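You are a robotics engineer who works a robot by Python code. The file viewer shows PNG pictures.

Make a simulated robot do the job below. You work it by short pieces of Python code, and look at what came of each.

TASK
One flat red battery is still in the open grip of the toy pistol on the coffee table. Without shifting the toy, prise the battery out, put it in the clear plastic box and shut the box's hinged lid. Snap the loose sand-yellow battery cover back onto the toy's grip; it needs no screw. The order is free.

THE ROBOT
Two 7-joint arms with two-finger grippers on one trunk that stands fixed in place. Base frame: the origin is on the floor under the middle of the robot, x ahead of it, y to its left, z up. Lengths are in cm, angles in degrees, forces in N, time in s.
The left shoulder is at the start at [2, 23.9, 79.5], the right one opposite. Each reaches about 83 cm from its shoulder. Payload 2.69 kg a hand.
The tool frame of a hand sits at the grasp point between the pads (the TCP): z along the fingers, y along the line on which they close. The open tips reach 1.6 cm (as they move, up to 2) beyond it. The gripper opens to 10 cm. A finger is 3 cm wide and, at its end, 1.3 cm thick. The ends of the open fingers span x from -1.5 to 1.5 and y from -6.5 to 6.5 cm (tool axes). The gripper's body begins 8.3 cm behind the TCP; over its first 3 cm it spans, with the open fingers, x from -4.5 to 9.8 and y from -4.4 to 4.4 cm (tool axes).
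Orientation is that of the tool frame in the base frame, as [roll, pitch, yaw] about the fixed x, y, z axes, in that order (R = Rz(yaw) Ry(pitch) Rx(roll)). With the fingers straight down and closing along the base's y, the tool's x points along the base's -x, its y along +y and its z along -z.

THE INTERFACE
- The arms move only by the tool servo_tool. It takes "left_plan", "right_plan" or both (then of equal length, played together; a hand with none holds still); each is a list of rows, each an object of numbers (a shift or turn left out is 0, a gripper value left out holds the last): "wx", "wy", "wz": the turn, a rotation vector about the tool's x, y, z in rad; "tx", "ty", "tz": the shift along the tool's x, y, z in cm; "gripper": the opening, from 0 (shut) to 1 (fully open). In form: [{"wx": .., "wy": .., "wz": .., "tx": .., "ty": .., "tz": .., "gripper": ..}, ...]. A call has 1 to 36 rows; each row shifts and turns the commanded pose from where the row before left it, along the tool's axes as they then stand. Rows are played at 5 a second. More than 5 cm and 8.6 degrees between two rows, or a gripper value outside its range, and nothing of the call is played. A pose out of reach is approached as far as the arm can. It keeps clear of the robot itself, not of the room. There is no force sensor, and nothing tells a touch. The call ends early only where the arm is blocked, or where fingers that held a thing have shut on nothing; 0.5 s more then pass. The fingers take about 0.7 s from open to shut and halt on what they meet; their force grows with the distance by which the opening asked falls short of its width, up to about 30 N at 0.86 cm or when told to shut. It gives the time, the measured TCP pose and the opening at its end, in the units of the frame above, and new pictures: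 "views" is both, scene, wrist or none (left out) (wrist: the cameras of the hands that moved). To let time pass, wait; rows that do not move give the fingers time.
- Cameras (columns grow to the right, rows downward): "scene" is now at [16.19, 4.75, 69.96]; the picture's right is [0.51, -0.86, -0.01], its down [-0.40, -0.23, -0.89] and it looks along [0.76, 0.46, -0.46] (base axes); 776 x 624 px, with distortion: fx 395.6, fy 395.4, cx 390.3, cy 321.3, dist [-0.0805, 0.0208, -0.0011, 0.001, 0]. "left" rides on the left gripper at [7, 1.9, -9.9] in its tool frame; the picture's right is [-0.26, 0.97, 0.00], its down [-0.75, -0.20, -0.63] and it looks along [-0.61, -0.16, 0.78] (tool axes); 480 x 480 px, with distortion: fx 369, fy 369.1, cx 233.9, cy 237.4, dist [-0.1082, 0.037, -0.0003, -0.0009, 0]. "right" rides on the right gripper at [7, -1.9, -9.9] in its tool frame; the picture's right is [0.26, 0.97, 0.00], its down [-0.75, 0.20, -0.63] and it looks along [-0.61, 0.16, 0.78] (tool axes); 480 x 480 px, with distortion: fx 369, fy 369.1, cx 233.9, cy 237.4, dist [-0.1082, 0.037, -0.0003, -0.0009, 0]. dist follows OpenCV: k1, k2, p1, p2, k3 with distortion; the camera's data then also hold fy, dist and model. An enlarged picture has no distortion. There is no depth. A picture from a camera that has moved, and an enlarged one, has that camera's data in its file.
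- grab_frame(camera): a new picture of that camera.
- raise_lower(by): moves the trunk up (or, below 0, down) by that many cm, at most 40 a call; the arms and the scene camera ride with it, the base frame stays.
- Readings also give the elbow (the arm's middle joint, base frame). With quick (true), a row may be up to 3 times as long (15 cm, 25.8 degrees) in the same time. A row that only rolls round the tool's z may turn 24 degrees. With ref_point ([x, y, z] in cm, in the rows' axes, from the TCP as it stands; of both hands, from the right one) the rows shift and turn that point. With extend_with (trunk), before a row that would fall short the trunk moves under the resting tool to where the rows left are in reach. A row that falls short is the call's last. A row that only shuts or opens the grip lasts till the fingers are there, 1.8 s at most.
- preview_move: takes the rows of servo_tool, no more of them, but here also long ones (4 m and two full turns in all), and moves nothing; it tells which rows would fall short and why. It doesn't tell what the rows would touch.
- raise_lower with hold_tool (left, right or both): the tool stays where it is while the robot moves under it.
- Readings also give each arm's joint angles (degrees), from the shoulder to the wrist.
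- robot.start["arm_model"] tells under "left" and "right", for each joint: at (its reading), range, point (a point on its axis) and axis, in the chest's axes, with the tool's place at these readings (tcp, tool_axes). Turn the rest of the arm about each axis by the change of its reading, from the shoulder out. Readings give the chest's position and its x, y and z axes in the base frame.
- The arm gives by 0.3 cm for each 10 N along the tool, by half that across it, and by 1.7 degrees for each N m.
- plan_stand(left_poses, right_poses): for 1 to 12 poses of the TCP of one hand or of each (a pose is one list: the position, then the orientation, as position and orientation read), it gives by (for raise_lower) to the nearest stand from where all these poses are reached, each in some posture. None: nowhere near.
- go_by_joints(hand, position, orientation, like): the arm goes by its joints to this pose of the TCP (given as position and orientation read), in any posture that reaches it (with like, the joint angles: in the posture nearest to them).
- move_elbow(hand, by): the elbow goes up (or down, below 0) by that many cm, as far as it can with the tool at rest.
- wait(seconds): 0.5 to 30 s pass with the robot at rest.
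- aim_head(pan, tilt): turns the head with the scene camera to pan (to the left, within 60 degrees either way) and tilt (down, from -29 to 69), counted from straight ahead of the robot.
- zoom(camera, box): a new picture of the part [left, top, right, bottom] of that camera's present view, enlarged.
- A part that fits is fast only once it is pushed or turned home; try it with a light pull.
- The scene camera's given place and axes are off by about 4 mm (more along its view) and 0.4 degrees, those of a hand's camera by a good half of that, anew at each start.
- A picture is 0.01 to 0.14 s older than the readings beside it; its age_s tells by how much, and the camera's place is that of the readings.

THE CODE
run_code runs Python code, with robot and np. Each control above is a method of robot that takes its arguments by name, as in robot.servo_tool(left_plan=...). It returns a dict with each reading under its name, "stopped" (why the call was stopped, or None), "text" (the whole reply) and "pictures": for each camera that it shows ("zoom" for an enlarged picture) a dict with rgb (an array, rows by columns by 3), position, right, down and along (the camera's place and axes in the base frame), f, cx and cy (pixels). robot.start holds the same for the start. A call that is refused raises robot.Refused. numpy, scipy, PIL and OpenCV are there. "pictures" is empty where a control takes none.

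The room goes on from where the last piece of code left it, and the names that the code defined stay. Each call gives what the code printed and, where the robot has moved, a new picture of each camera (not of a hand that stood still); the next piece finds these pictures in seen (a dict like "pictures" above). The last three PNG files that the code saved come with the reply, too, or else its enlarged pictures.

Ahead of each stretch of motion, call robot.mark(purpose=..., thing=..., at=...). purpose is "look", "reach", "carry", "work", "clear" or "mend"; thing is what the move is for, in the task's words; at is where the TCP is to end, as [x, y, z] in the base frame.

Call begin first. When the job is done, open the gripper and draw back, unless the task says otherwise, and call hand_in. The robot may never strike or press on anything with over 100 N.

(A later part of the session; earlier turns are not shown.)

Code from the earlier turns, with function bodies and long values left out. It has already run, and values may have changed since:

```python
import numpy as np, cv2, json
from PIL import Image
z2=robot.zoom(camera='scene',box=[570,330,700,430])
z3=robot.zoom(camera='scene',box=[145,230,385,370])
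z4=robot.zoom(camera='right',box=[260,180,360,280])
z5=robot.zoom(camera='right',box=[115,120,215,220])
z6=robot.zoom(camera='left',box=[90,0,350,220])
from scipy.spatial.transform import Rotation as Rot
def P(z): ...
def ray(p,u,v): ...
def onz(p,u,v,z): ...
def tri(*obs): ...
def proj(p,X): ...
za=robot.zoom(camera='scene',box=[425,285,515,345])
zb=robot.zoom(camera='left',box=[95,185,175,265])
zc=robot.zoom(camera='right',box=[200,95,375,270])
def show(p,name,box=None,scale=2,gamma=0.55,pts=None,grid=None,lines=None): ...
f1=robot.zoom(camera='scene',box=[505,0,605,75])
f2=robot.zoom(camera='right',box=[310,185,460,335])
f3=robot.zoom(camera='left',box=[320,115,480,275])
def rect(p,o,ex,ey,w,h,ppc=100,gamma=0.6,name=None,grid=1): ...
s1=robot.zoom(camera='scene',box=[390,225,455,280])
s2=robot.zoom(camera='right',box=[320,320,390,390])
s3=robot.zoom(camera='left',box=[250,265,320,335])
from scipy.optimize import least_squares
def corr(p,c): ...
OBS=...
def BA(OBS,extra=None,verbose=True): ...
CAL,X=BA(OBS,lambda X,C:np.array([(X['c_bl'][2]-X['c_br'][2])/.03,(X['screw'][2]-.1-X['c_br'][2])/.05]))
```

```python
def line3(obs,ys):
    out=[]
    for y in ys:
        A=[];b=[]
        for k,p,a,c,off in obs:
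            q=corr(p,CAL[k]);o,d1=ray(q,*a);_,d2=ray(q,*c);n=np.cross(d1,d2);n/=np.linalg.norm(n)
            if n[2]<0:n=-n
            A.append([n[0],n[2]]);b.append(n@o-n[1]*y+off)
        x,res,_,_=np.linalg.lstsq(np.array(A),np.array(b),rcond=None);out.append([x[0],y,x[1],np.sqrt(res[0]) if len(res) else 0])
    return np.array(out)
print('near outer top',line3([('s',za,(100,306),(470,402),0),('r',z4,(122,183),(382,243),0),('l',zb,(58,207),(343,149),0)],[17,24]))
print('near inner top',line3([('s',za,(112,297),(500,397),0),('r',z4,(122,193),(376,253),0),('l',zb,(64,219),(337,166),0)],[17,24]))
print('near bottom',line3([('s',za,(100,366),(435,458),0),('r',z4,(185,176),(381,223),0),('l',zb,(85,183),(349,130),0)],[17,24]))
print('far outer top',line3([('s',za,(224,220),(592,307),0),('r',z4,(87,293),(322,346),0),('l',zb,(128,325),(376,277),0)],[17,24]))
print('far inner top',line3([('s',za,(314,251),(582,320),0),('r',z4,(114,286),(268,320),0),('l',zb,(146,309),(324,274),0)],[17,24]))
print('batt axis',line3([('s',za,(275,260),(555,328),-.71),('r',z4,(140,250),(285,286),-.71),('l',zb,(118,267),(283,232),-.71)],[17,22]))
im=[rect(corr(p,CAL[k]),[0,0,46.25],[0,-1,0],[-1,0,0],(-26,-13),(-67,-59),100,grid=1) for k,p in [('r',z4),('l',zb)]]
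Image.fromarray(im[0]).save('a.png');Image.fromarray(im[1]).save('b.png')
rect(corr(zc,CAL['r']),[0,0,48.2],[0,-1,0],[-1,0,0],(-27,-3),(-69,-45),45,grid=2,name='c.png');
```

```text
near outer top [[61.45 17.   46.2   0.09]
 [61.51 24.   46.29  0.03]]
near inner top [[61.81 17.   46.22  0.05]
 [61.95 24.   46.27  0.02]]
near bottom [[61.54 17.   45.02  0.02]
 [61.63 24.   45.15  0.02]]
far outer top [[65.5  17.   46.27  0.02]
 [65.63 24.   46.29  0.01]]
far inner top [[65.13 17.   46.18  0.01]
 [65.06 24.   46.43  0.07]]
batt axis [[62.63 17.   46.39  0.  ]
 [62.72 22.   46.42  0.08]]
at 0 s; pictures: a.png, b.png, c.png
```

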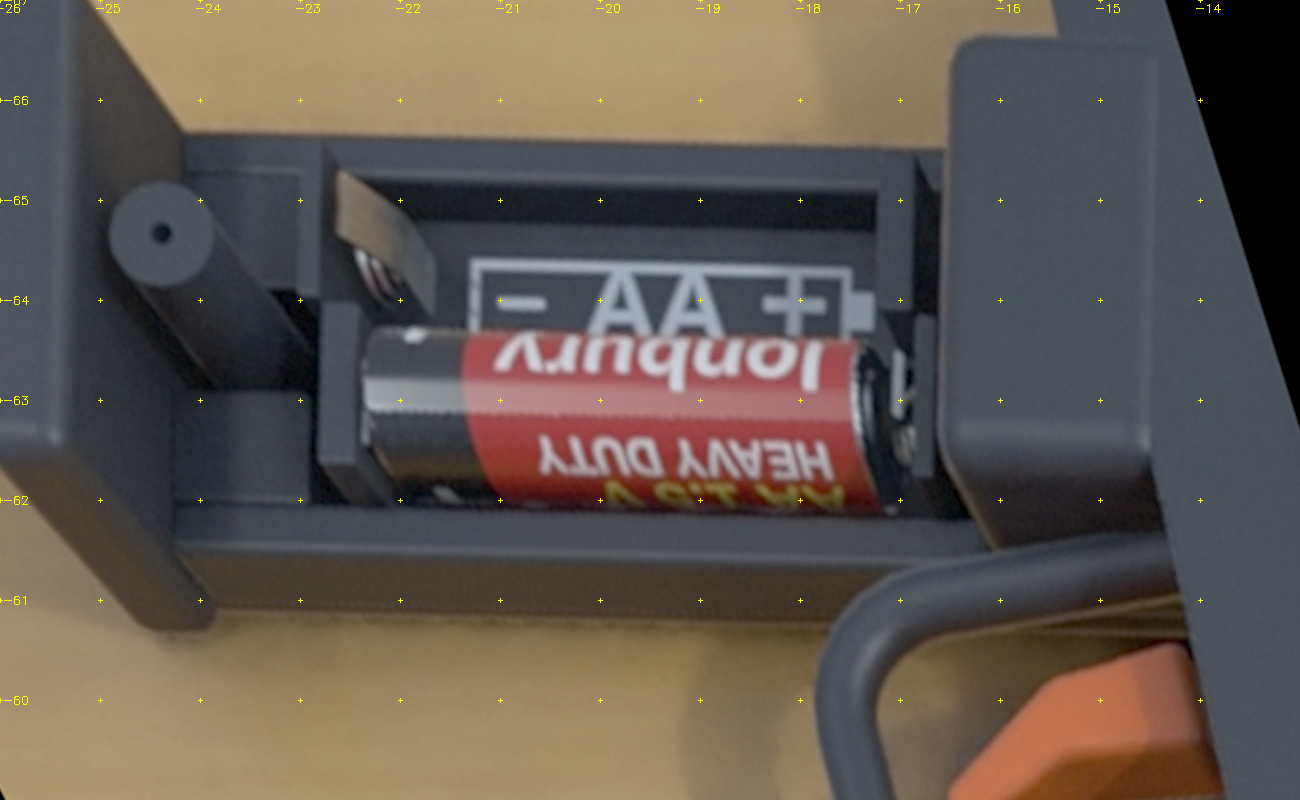

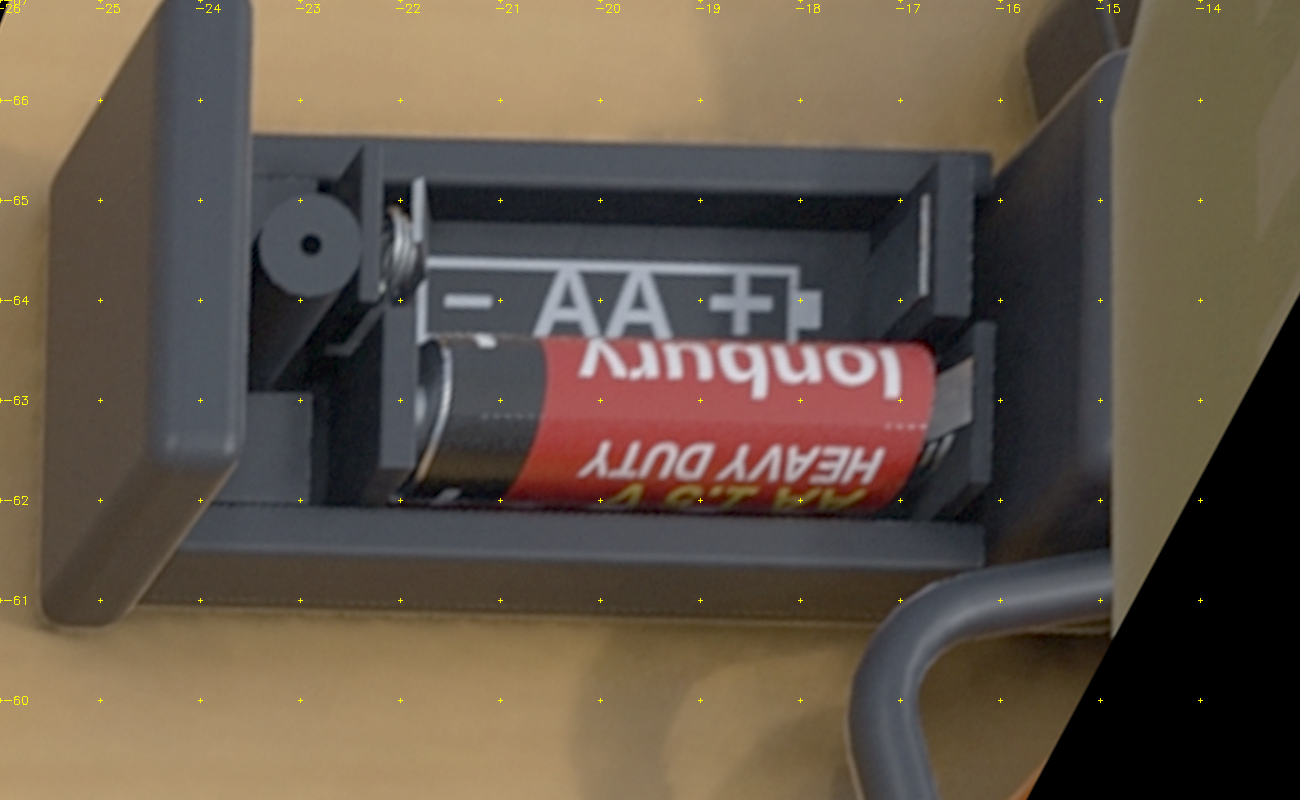

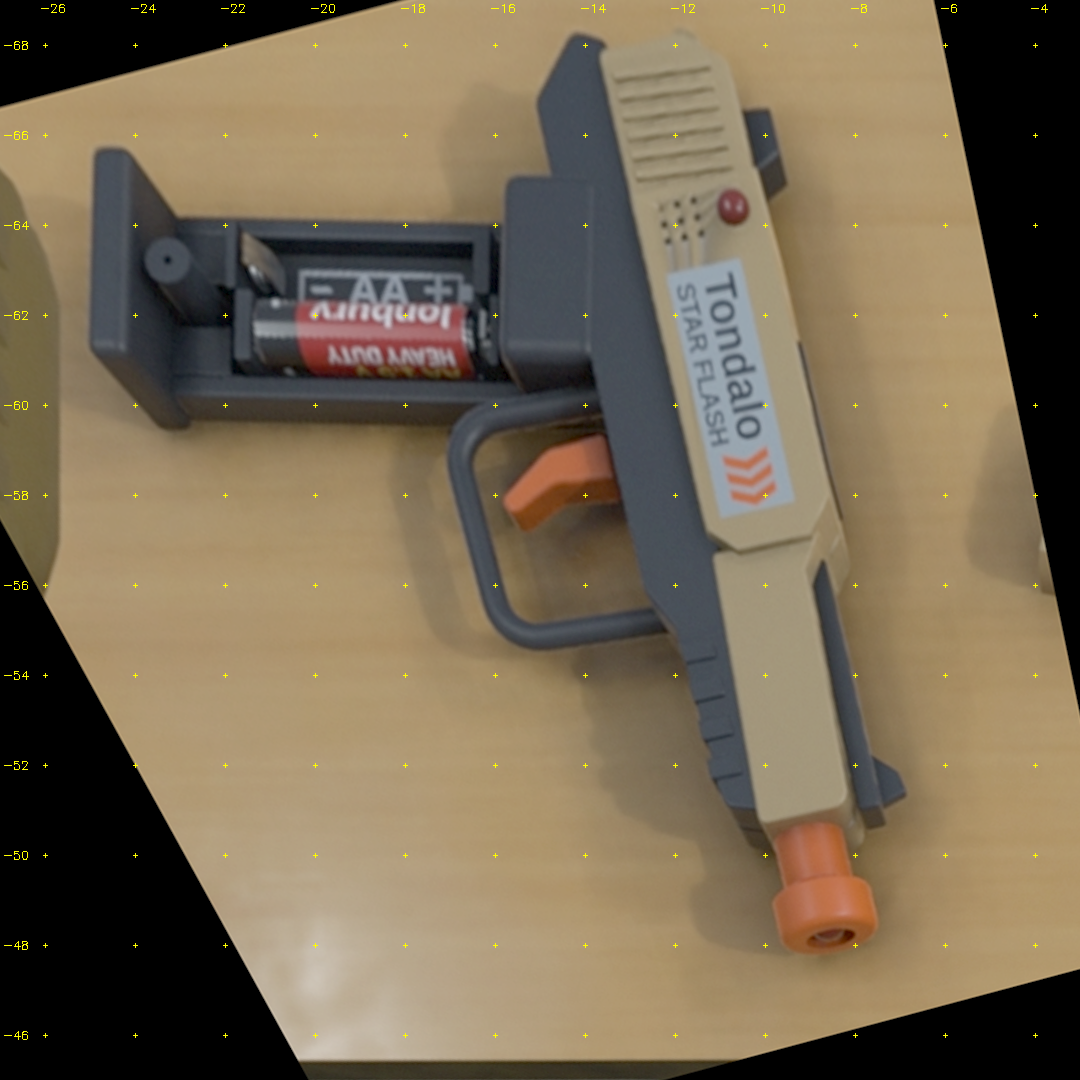

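```python
def Rm(rpy): return Rot.from_euler('xyz',rpy,degrees=True).as_matrix()
def rpy(R): return Rot.from_matrix(R).as_euler('xyz',degrees=True)
def rv(ax,deg): ax=np.array(ax,float);return Rot.from_rotvec(ax/np.linalg.norm(ax)*np.radians(deg)).as_matrix()
def Rdown(az): # fingers down, tool x (camera side) at azimuth az
    return rv([0,0,1],az)@np.diag([1.,-1,-1])
def pose(p,R): return [float(a) for a in np.r_[p,rpy(R)]]
for lean in [15,10,5,0,-5,-10]:
    R=rv([0,1,0],lean)@Rdown(89)
    p=np.array([62.7,19.8,46.6])-1.3*R[:,2]
    r=robot.plan_stand(left_poses=[pose(p,R)])
    print(lean,p,r['text'])
r=robot.grab_frame(camera='scene');print(r['text'],r.keys())
```

```text
15 [63.04 19.8  47.86] by: None
10 [62.93 19.8  47.88] by: None
5 [62.81 19.8  47.9 ] by: None
0 [62.7 19.8 47.9] by: None
-5 [62.59 19.8  47.9 ] by: None
-10 [62.47 19.8  47.88] by: 0.0
taken dict_keys(['stopped', 'text', 'taken', 'pictures'])
at 0 s; pictures: scene
```

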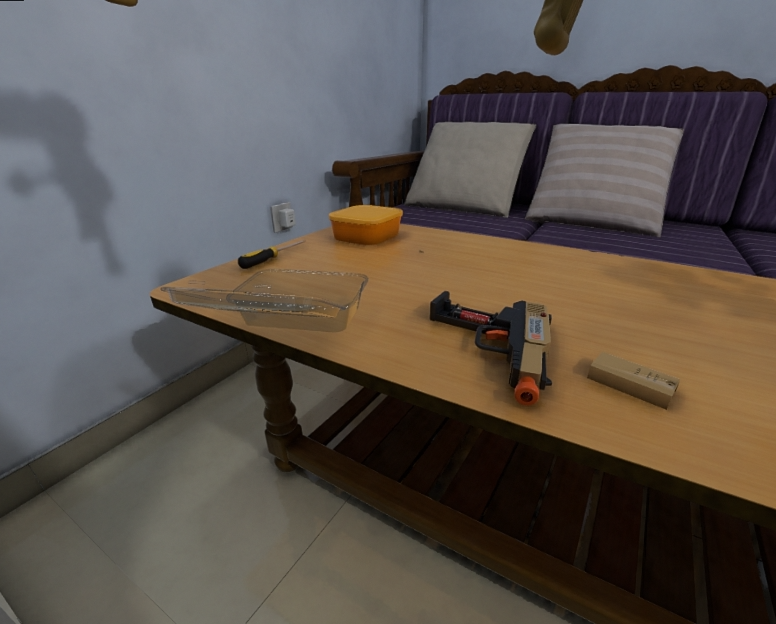

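```python
ST=dict(robot.start)
def cur(h): return np.array(ST[h+'_position'],float),Rm(ST[h+'_orientation'])
def row(p0,R0,p1,R1,g=None):
    t=R0.T@(np.array(p1)-p0);w=Rot.from_matrix(R0.T@R1).as_rotvec()
    d=dict(wx=float(w[0]),wy=float(w[1]),wz=float(w[2]),tx=float(t[0]),ty=float(t[1]),tz=float(t[2]))
    if g is not None: d['gripper']=float(g)
    return d
def prev(h,wps):
    p,R=cur(h);rows=[]
    for q,S in wps: rows.append(row(p,R,q,S));p,R=np.array(q,float),S
    return robot.preview_move(**{h+'_plan':rows})
for az in [89,-91]:
  for lean in [0,-3,-5,-7,-10]:
    R=rv([0,1,0],lean)@Rdown(az)
    p=np.array([62.7,19.8,46.6])-1.3*R[:,2]
    r=prev('left',[(p+[-3,2,8],R),(p+[0,0,3],R),(p,R)])
    print(az,lean,p,r['text'])
print(r)
```

```text
89 0 [62.7 19.8 47.9] every row is in reach
89 -3 [62.63 19.8  47.9 ] every row is in reach
89 -5 [62.59 19.8  47.9 ] every row is in reach
89 -7 [62.54 19.8  47.89] every row is in reach
89 -10 [62.47 19.8  47.88] every row is in reach
-91 0 [62.7 19.8 47.9] every row is in reach
-91 -3 [62.63 19.8  47.9 ] every row is in reach
-91 -5 [62.59 19.8  47.9 ] every row is in reach
-91 -7 [62.54 19.8  47.89] every row is in reach
-91 -10 [62.47 19.8  47.88] every row is in reach
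{'stopped': None, 'text': 'every row is in reach', 'every row is in reach': '', 'pictures': {}}
at 0 s; pictures: scene
```

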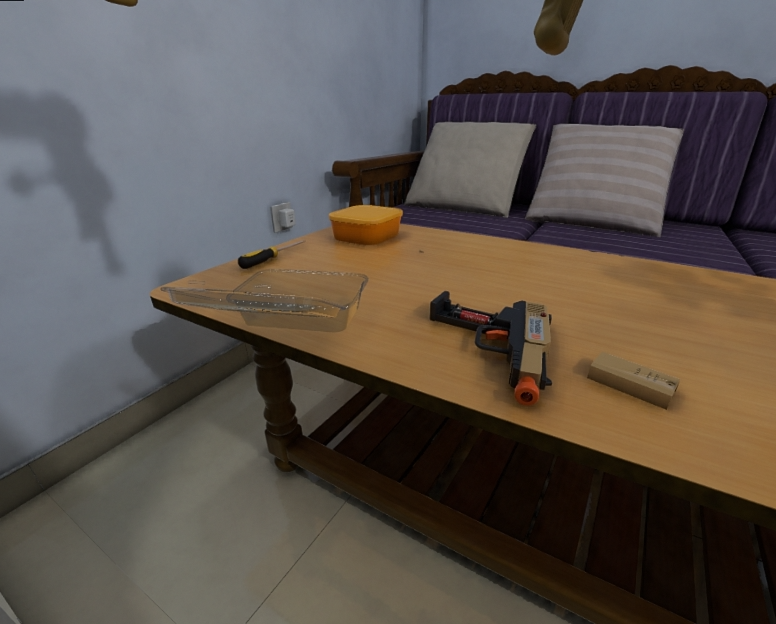

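```python
for x in [63,63.5,64,64.5,65,66]:
    R=Rdown(89);p=np.array([x,20,47.9])
    r=prev('left',[(p+[-3,2,8],R),(p+[0,0,3],R),(p,R)])
    print(x,r['text'])
for az in [76,-104]:
    R=Rdown(az);p=np.array([58.5,-0.3,47.3])
    r=prev('left',[([50,35,62],R),([58,20,55],R),(p+[0,0,3],R),(p,R)])
    print('L cover',az,r['text'])
    r=prev('right',[(p+[0,0,8],R),(p,R)])
    print('R cover',az,r['text'])
AM=robot.start['arm_model']
def fk(h,q,all=False):
    m=AM[h];pts=np.array(m['point'],float);ax=np.array(m['axis'],float);t=np.array(m['tcp'],float);R=np.array(m['tool_axes'],float).T
    for i in range(7):
        S=rv(ax[i],q[i]-m['at'][i]);o=pts[i].copy()
        pts[i+1:]=(pts[i+1:]-o)@S.T+o;ax[i+1:]=ax[i+1:]@S.T;t=S@(t-o)+o;R=S@R
    return (t,R,pts) if all else (t,R)
for h in ['left','right']:
    q=np.array(AM[h]['at']);q[3]=2
    t,R,pts=fk(h,q,True);print(h,np.linalg.norm(pts[5]-pts[1]),np.linalg.norm(t-pts[5]))
    t,R=fk(h,ST[h+'_joint angles']);p,S=cur(h);Rc=S@R.T;print(Rc,p-Rc@t)
```

```text
63 every row is in reach
63.5 every row is in reach
64 left hand would fall short: row 3 (row 3: the arm is stretched; short by 2.5 cm and 0.0 degrees; no clear posture reaches the last pose from here; it does with the tool turned by [0.0, -15.0, 0.0] degrees about the base axes; with extend_with the robot looks for a place from which the rows are in reach)
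64.5 left hand would fall short: row 2, 3 (row 2: the arm is stretched; short by 0.9 cm and 0.0 degrees; no clear posture reaches the last pose from here; it does with the tool turned by [21.0, -22.0, 0.0] degrees about the base axes; with extend_with the robot looks for a place from which the rows are in reach)
65 left hand would fall short: row 2, 3 (row 2: the arm is stretched; short by 1.7 cm and 0.0 degrees; no clear posture reaches the last pose from here; it does with the tool turned by [-1.0, -30.0, 0.0] degrees about the base axes; with extend_with the robot looks for a place from which the rows are in reach)
66 left hand would fall short: row 2, 3 (row 2: the arm is stretched; short by 3.5 cm and 0.0 degrees; no clear posture reaches the last pose from here; it does with the tool turned by [-1.0, -30.0, 0.0] degrees about the base axes; with extend_with the robot looks for a place from which the rows are in reach)
L cover 76 left hand would fall short: row 3 (row 3: the arm would meet the other arm; short by 3.1 cm and 0.0 degrees; no clear posture reaches the last pose from here; it does with the tool turned by [-26.0, -15.0, 0.0] degrees about the base axes; with extend_with the robot looks for a place from which the rows are in reach)
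R cover 76 every row is in reach
L cover -104 left hand would fall short: row 3 (row 3: the arm would meet the other arm; short by 3.2 cm and 0.0 degrees; no clear posture reaches the last pose from here; it does with the tool turned by [-7.0, -29.0, 0.0] degrees about the base axes; with extend_with the robot looks for a place from which the rows are in reach)
R cover -104 right hand would fall short: row 1, 2 (row 1: joint 7 at its end (1 is at the shoulder); short by 9.0 cm and 26.0 degrees; another posture of the arm reaches the last pose; with extend_with the robot looks for a place from which the rows are in reach)
left 62.09719798134157 20.491642198711162
[[ 1.    0.    0.03]
 [-0.    1.    0.  ]
 [-0.03 -0.    1.  ]] [ 2.82  0.08 79.42]
right 62.0856030248931 20.49196915867287
[[ 1.    0.    0.03]
 [-0.    1.   -0.  ]
 [-0.03  0.    1.  ]] [ 2.73  0.09 79.33]
at 0 s; pictures: scene
```

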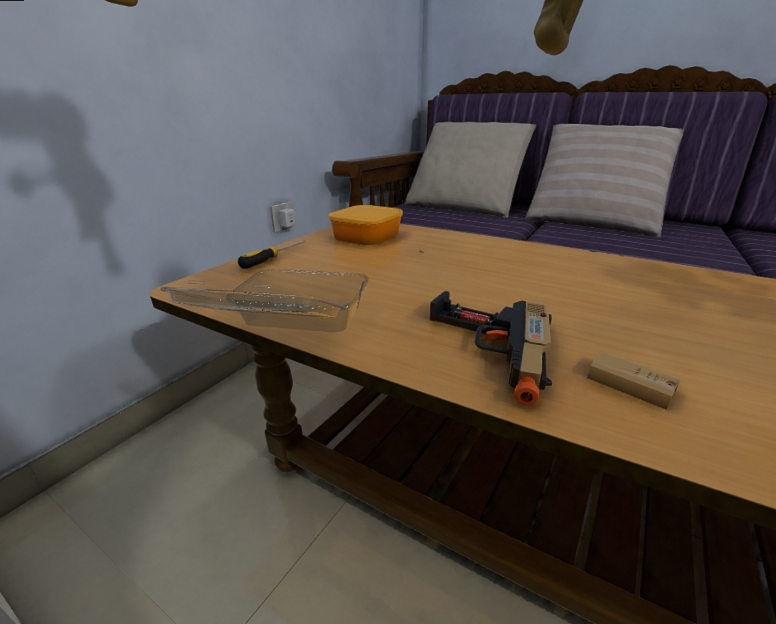

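```python
b1=robot.zoom(camera='left',box=[165,50,345,220])
b2=robot.zoom(camera='left',box=[90,0,250,150])
show(b1,'a.png',None,2.5,gamma=.8,grid=50);show(b2,'b.png',None,2.5,gamma=.7,grid=50);show(z3,'c.png',[30,190,750,440],2,gamma=.7,grid=50)
```

```text
at 0 s; pictures: a.png, b.png, c.png
```

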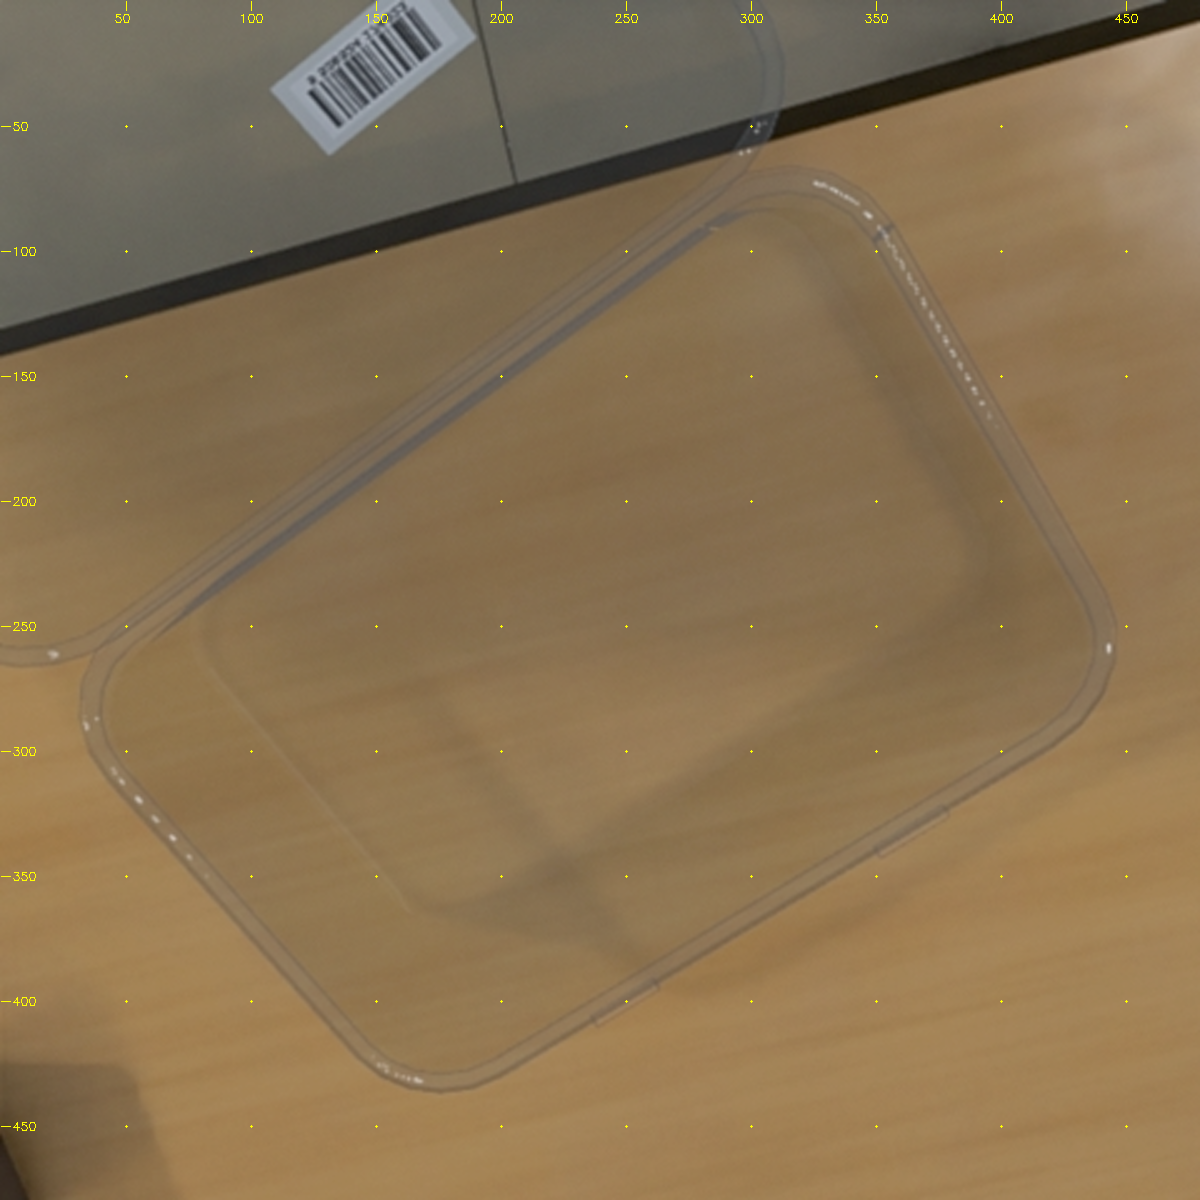

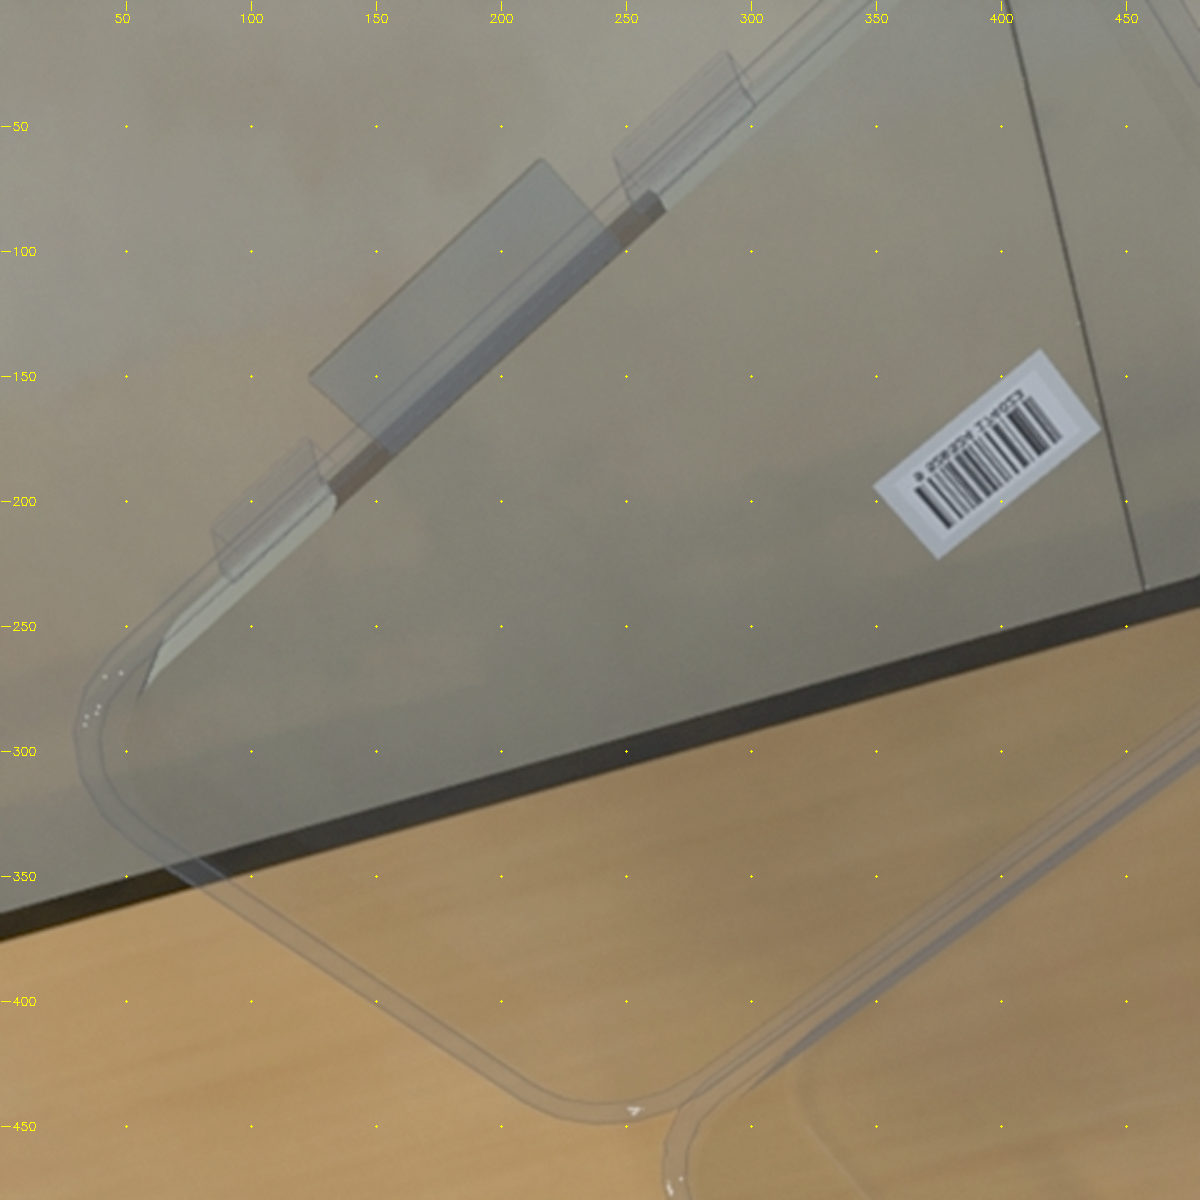

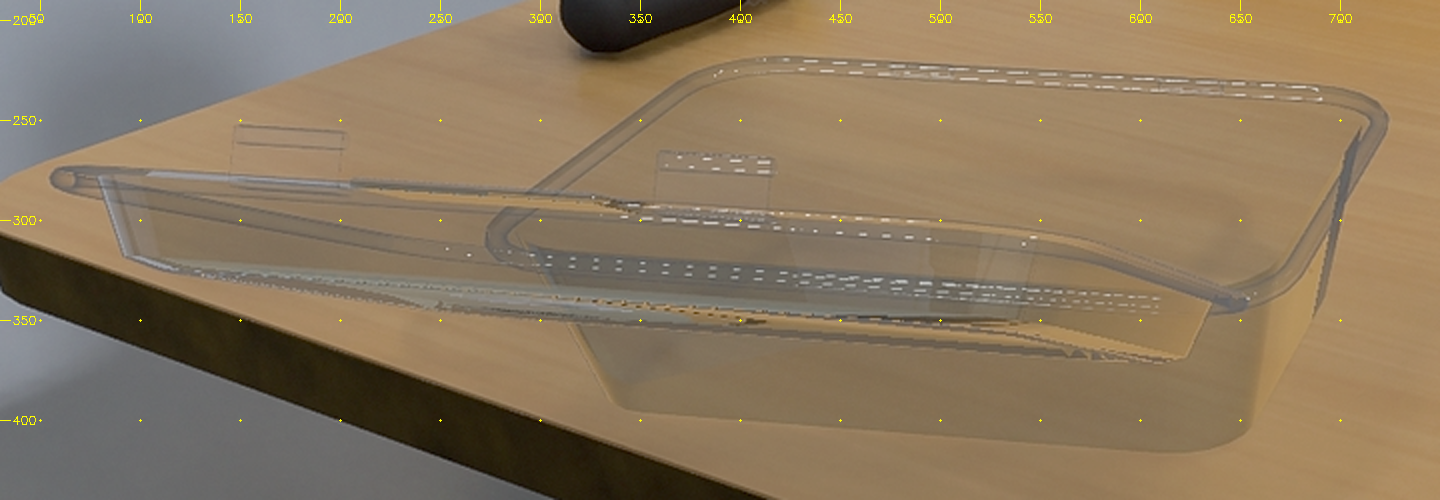

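```python
cs=lambda p:corr(p,CAL['s']);cl=lambda p:corr(p,CAL['l']);cr=lambda p:corr(p,CAL['r'])
for n,o in {'latchL_l':((147,253),b2,(291,20)),'latchL_r':((202,256),b2,(245,61)),'latchR_l':((359,265),b2,(123,174)),'latchR_r':((418,269),b2,(83,211)),
  'nubL_l':((473,226),b1,(378,324)),'nubL_r':((506,228),b1,(351,341)),'nubR_l':((609,234),b1,(262,394)),'nubR_r':((642,236),b1,(237,408)),
  'tab_l':((208,283),b2,(216,63)),'tab_r':((322,291),b2,(123,150))}.items():
    print(n,tri((cs(z3),*o[0]),(cl(o[1]),*o[2])))
```

```text
latchL_l (array([36.25, 39.67, 56.72]), array([0.17, 0.17]))
latchL_r (array([36.9 , 38.02, 56.7 ]), array([0.22, 0.22]))
latchR_l (array([38.73, 33.28, 56.69]), array([0.25, 0.25]))
latchR_r (array([39.39, 31.58, 56.66]), array([0.27, 0.27]))
nubL_l (array([58.26, 48.16, 49.27]), array([0.1, 0.1]))
nubL_r (array([58.96, 46.69, 49.19]), array([0.05, 0.05]))
nubR_l (array([60.87, 41.68, 49.2 ]), array([0.07, 0.07]))
nubR_r (array([61.47, 40.17, 49.15]), array([0.02, 0.02]))
tab_l (array([36.59, 37.18, 56.17]), array([0.02, 0.02]))
tab_r (array([37.91, 33.61, 56.23]), array([0.06, 0.06]))
at 0 s; pictures: none, as the robot has not moved
```

```python
rect(cl(z6),[0,0,49.4],[0,-1,0],[-1,0,0],(-56,-26),(-66,-42),40,gamma=.9,grid=2,name='a.png')
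rect(cs(z3),[0,0,49.4],[0,-1,0],[-1,0,0],(-56,-26),(-66,-42),40,gamma=.8,grid=2,name='b.png')
b3=robot.zoom(camera='scene',box=[180,270,290,325]);show(b3,'c.png',None,1.5,gamma=.7,grid=50)
```

```text
at 0 s; pictures: a.png, b.png, c.png
```

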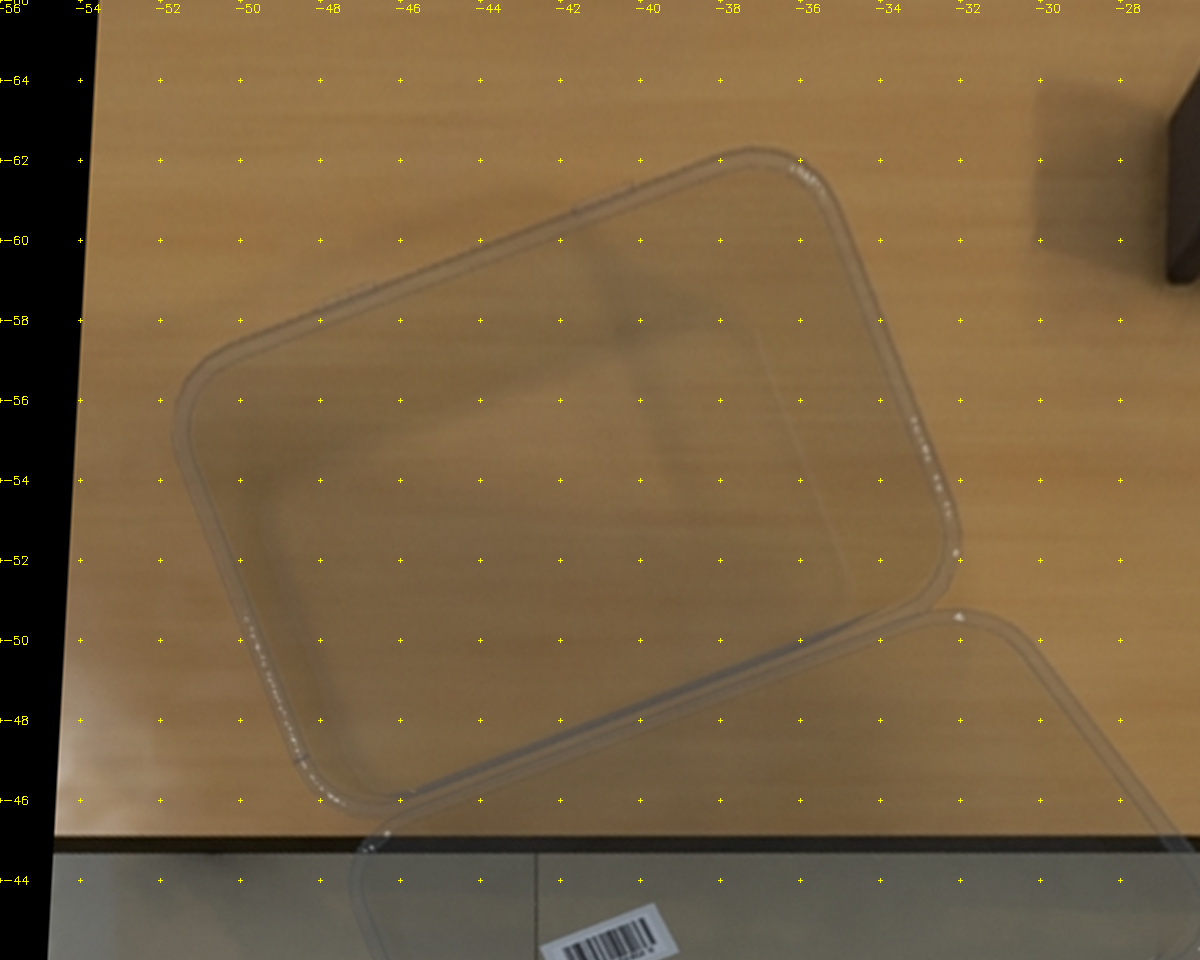

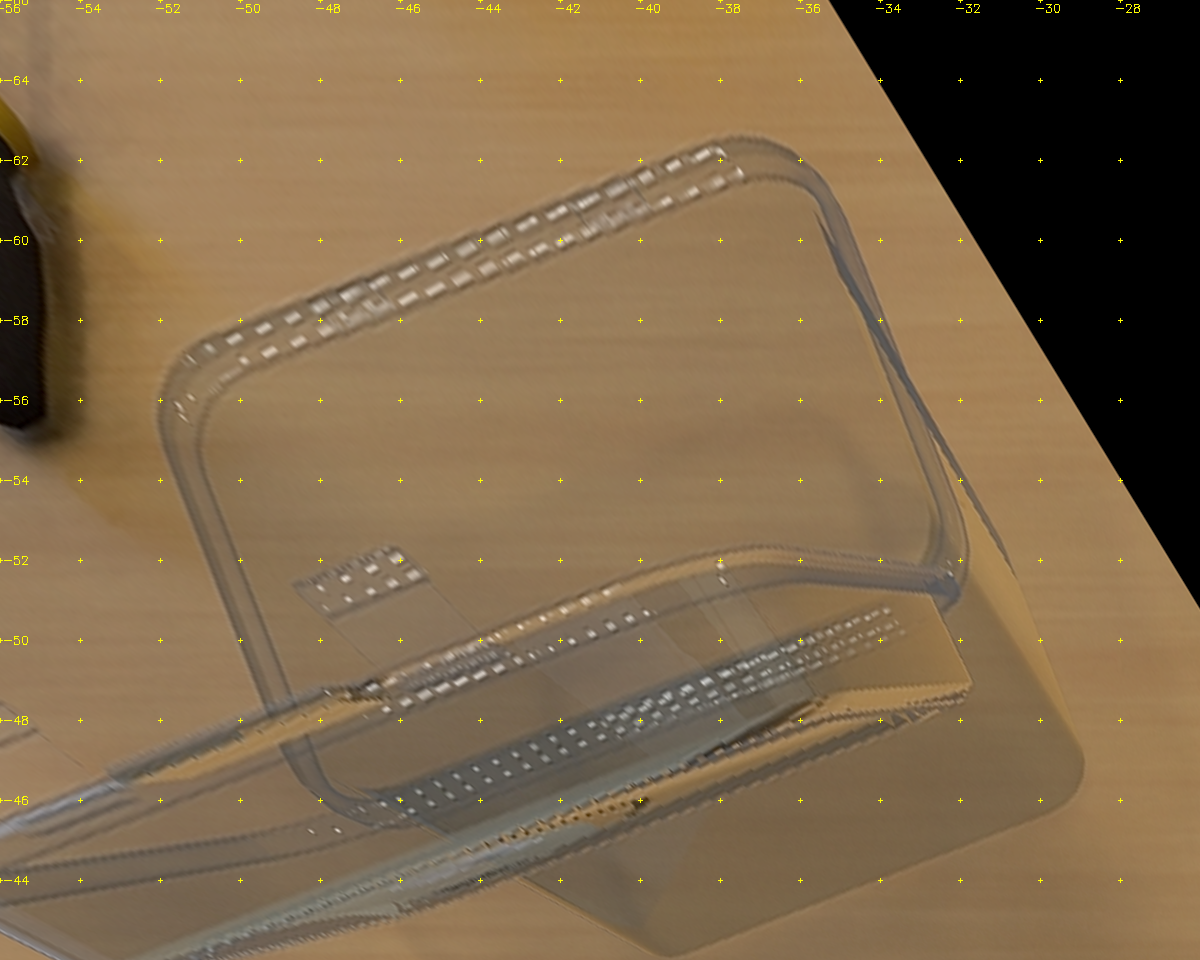

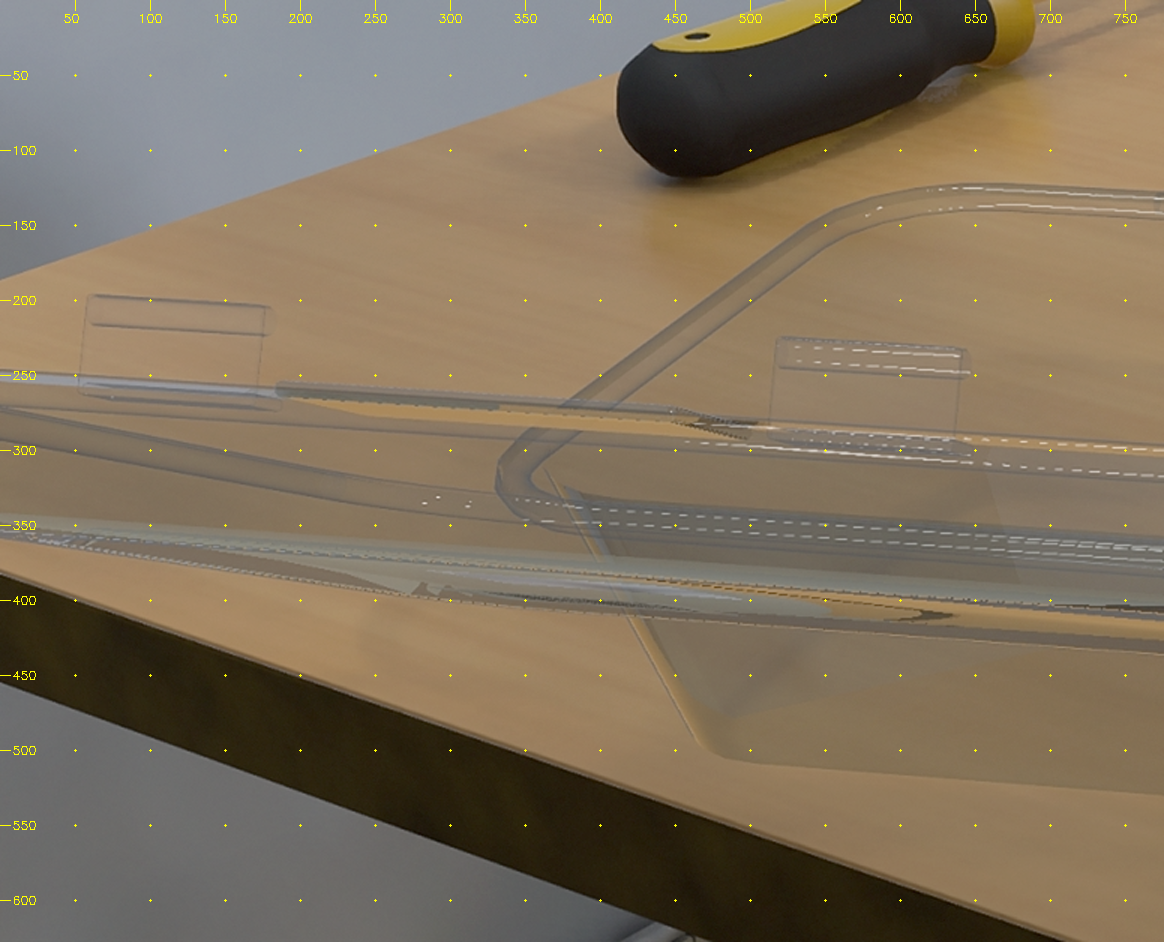

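```python
g1=robot.zoom(camera='scene',box=[485,290,565,355]);g2=robot.zoom(camera='right',box=[220,185,300,265])
show(g1,'a.png',None,1.6,grid=50);show(g2,'b.png',None,2.4,grid=50)
```

```text
at 0 s; pictures: a.png, b.png
```

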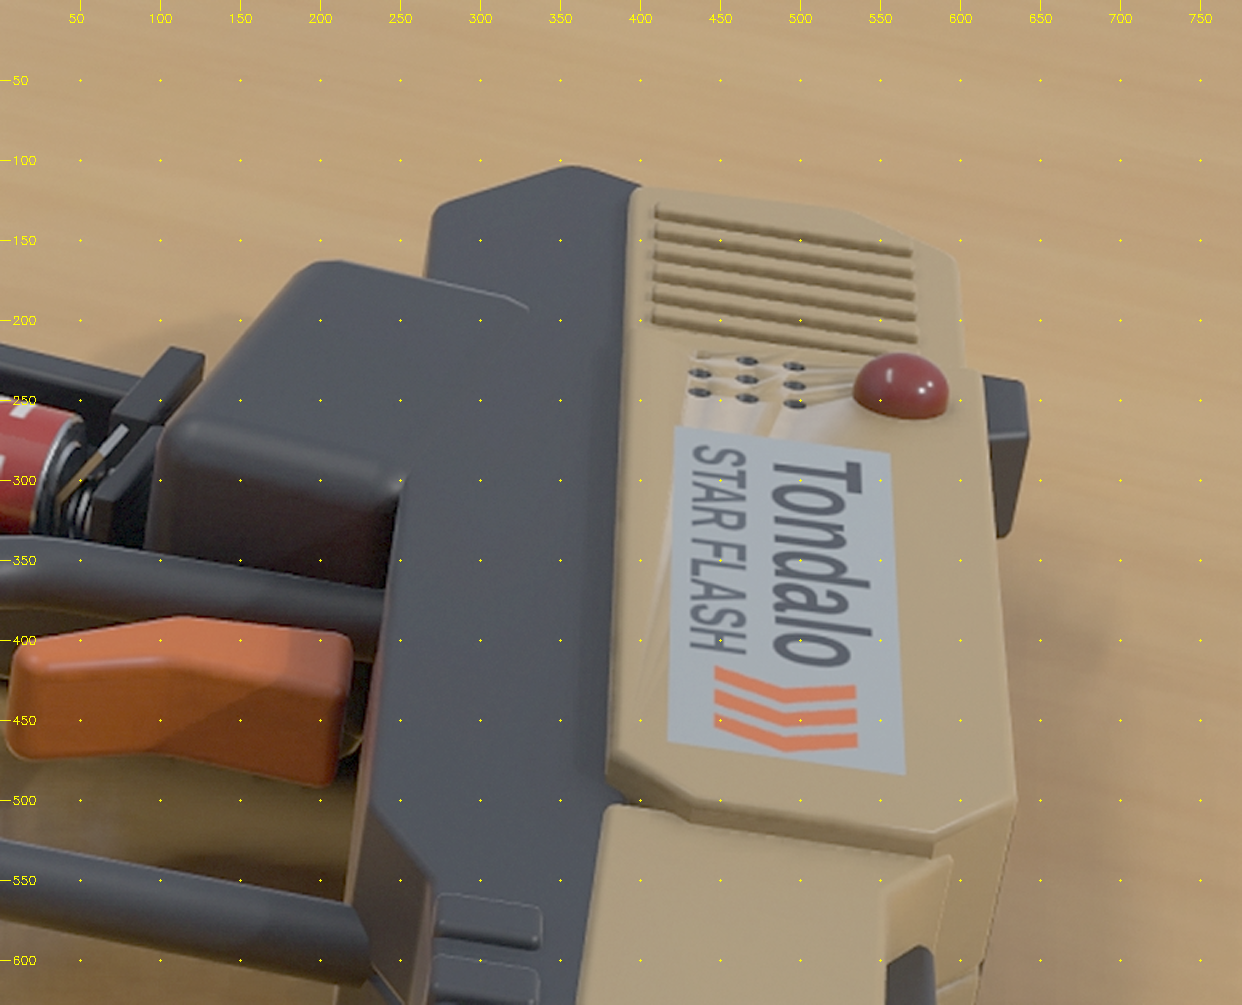

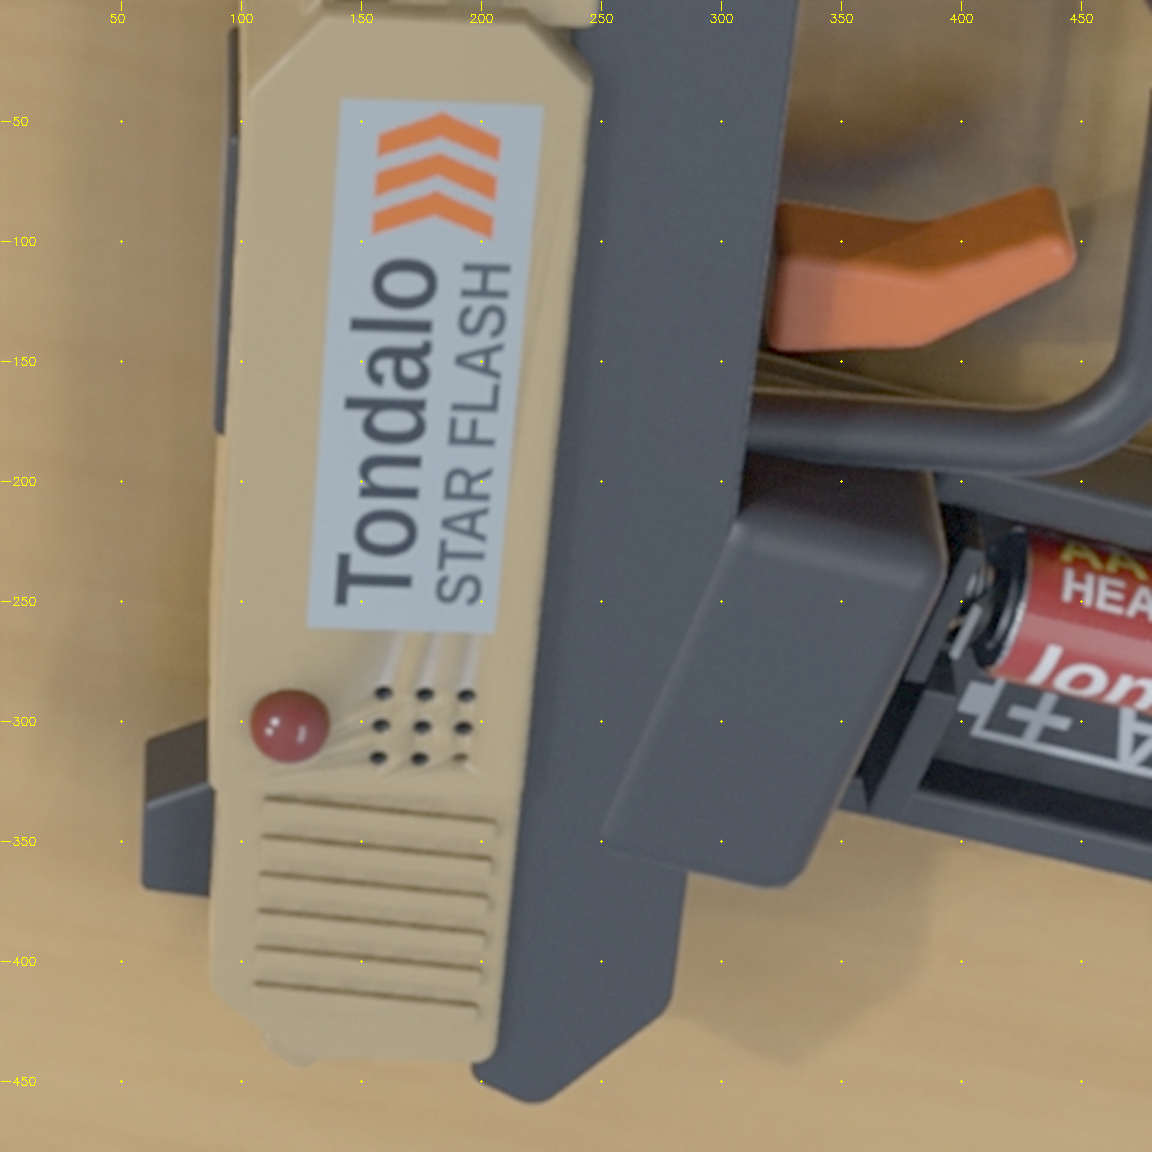

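```python
OBS.update({
 'lab_fl':[('s',g1,421,266),('r',g2,205.5,263)],
 'lab_fr':[('s',g1,556,283),('r',g2,127,260.5)],
 'lab_nl':[('s',g1,417,462),('r',g2,226,43.5)],
 'lab_nr':[('s',g1,566,484),('r',g2,141.5,40)],
 'spk':[('s',g1,466.5,237),('r',g2,175.3,302)],
 'neck_n':[('s',g1,251,297),('r',g2,305,218)],
 'neck_f':[('s',g1,329,193),('r',g2,252,347)],
})
ex=lambda X,C:np.array([(X['c_bl'][2]-X['c_br'][2])/.03,(X['screw'][2]-.1-X['c_br'][2])/.05])
CAL,X=BA(OBS,ex)
def Rpoint(az,el,side=1):
    z=np.array([np.cos(np.radians(az))*np.cos(np.radians(el)),np.sin(np.radians(az))*np.cos(np.radians(el)),-np.sin(np.radians(el))])
    x=side*np.array([-np.sin(np.radians(az)),np.cos(np.radians(az)),0]);return np.stack([x,np.cross(z,x),z],1)
def prev2(L,Rr):
    out={}
    for h,wps in (('left',L),('right',Rr)):
        p,R=cur(h);rows=[]
        for q,S in wps: rows.append(row(p,R,q,S));p,R=np.array(q,float),S
        out[h+'_plan']=rows
    return robot.preview_move(**out)['text']
RB=Rdown(89);pB=np.array([62.68,19.9,48.15]);piv=np.array([62.63,17.1,46.1])
def prise(a): S=rv(RB[:,1],a);return piv+S@(pB-piv),S@RB
for az,el,ty in [(70,35,14.6),(70,28,14.6),(65,30,14.6),(70,30,13.8),(70,30,12)]:
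    R=Rpoint(az,el);lowsign=-np.sign(R[2,1])
    p=np.array([62.8,ty,48.3+.68])-R@[0,.68*lowsign,1.15]
    L=[(pB+[-1,1,5],RB),(pB,RB),prise(8),prise(15),prise(20)]
    print(az,el,p,prev2(L,[(p+[-1,-2,4],R)]+[(p,R)]*4))
```

```text
cost 8.240454767302277 {'s': array([ 0.09, -0.21, -0.25,  0.05,  0.14, -0.21]), 'r': array([ 0.02, -0.14, -0.22,  0.04, -0.01,  0.03]), 'l': array([ 0.08,  0.07,  0.29,  0.03,  0.13, -0.09])}
boss [63.61 23.57 47.68] [0.26 0.15 0.29] [0.2, 0.3, 0.2]
pw_no [61.98 22.49 46.84] [0.25 0.15 0.29] [0.2, 0.4, 0.3]
pw_ni [61.97 22.15 46.84] [0.25 0.15 0.29] [1.2, 1.3, 0.7]
pw_fo [63.56 22.47 46.83] [0.26 0.15 0.29] [1.4, 1.2, 0.4]
pw_fi [63.56 22.15 46.82] [0.26 0.15 0.29] [1.1, 0.4, 0.7]
qw_fi [65.01 16.93 46.88] [0.27 0.15 0.3 ] [2.0, 2.0]
qw_ni [63.55 17.   46.76] [0.26 0.15 0.3 ] [1.1, 1.4, 0.2]
tab_f [64.7  22.19 47.01] [0.26 0.15 0.29] [1.0, 0.9, 0.6]
tab_n [64.11 22.22 47.01] [0.28 0.16 0.3 ] [0.6, 0.6]
screw [89.28 39.88 45.19] [0.45 0.23 0.33] [0.3, 0.5, 0.6]
c_hole [57.81 -3.7  46.67] [0.24 0.21 0.32] [0.4, 0.5]
c_bl [57.53  4.02 45.07] [0.24 0.17 0.32] [0.5, 0.4]
c_br [55.6  -3.78 45.08] [0.23 0.21 0.32] [0.6, 0.8]
c_sl [57.69  3.99 46.62] [0.24 0.17 0.31] [0.1, 0.2]
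c_sr [55.8  -3.82 46.6 ] [0.23 0.21 0.32] [0.1, 0.2]
lab_fl [62.96 12.23 48.13] [0.27 0.15 0.3 ] [0.0, 0.0]
lab_fr [63.33 10.59 48.13] [0.27 0.15 0.3 ] [0.3, 0.3]
lab_nl [57.54 11.01 48.15] [0.23 0.15 0.29] [0.1, 0.1]
lab_nr [57.91  9.36 48.14] [0.23 0.15 0.29] [0.2, 0.2]
spk [64.16 11.91 48.12] [0.27 0.15 0.3 ] [0.2, 0.2]
neck_n [61.43 14.02 47.87] [0.25 0.15 0.3 ] [0.8, 0.8]
neck_f [65.12 13.97 47.89] [0.28 0.15 0.3 ] [0.8, 0.8]
70 35 [62.61 14.08 50.2 ] every row is in reach
70 28 [62.56 13.95 50.12] every row is in reach
65 30 [62.52 14.01 50.14] every row is in reach
70 30 [62.58 13.18 50.14] every row is in reach
70 30 [62.58 11.38 50.14] every row is in reach
at 0 s; pictures: scene
```

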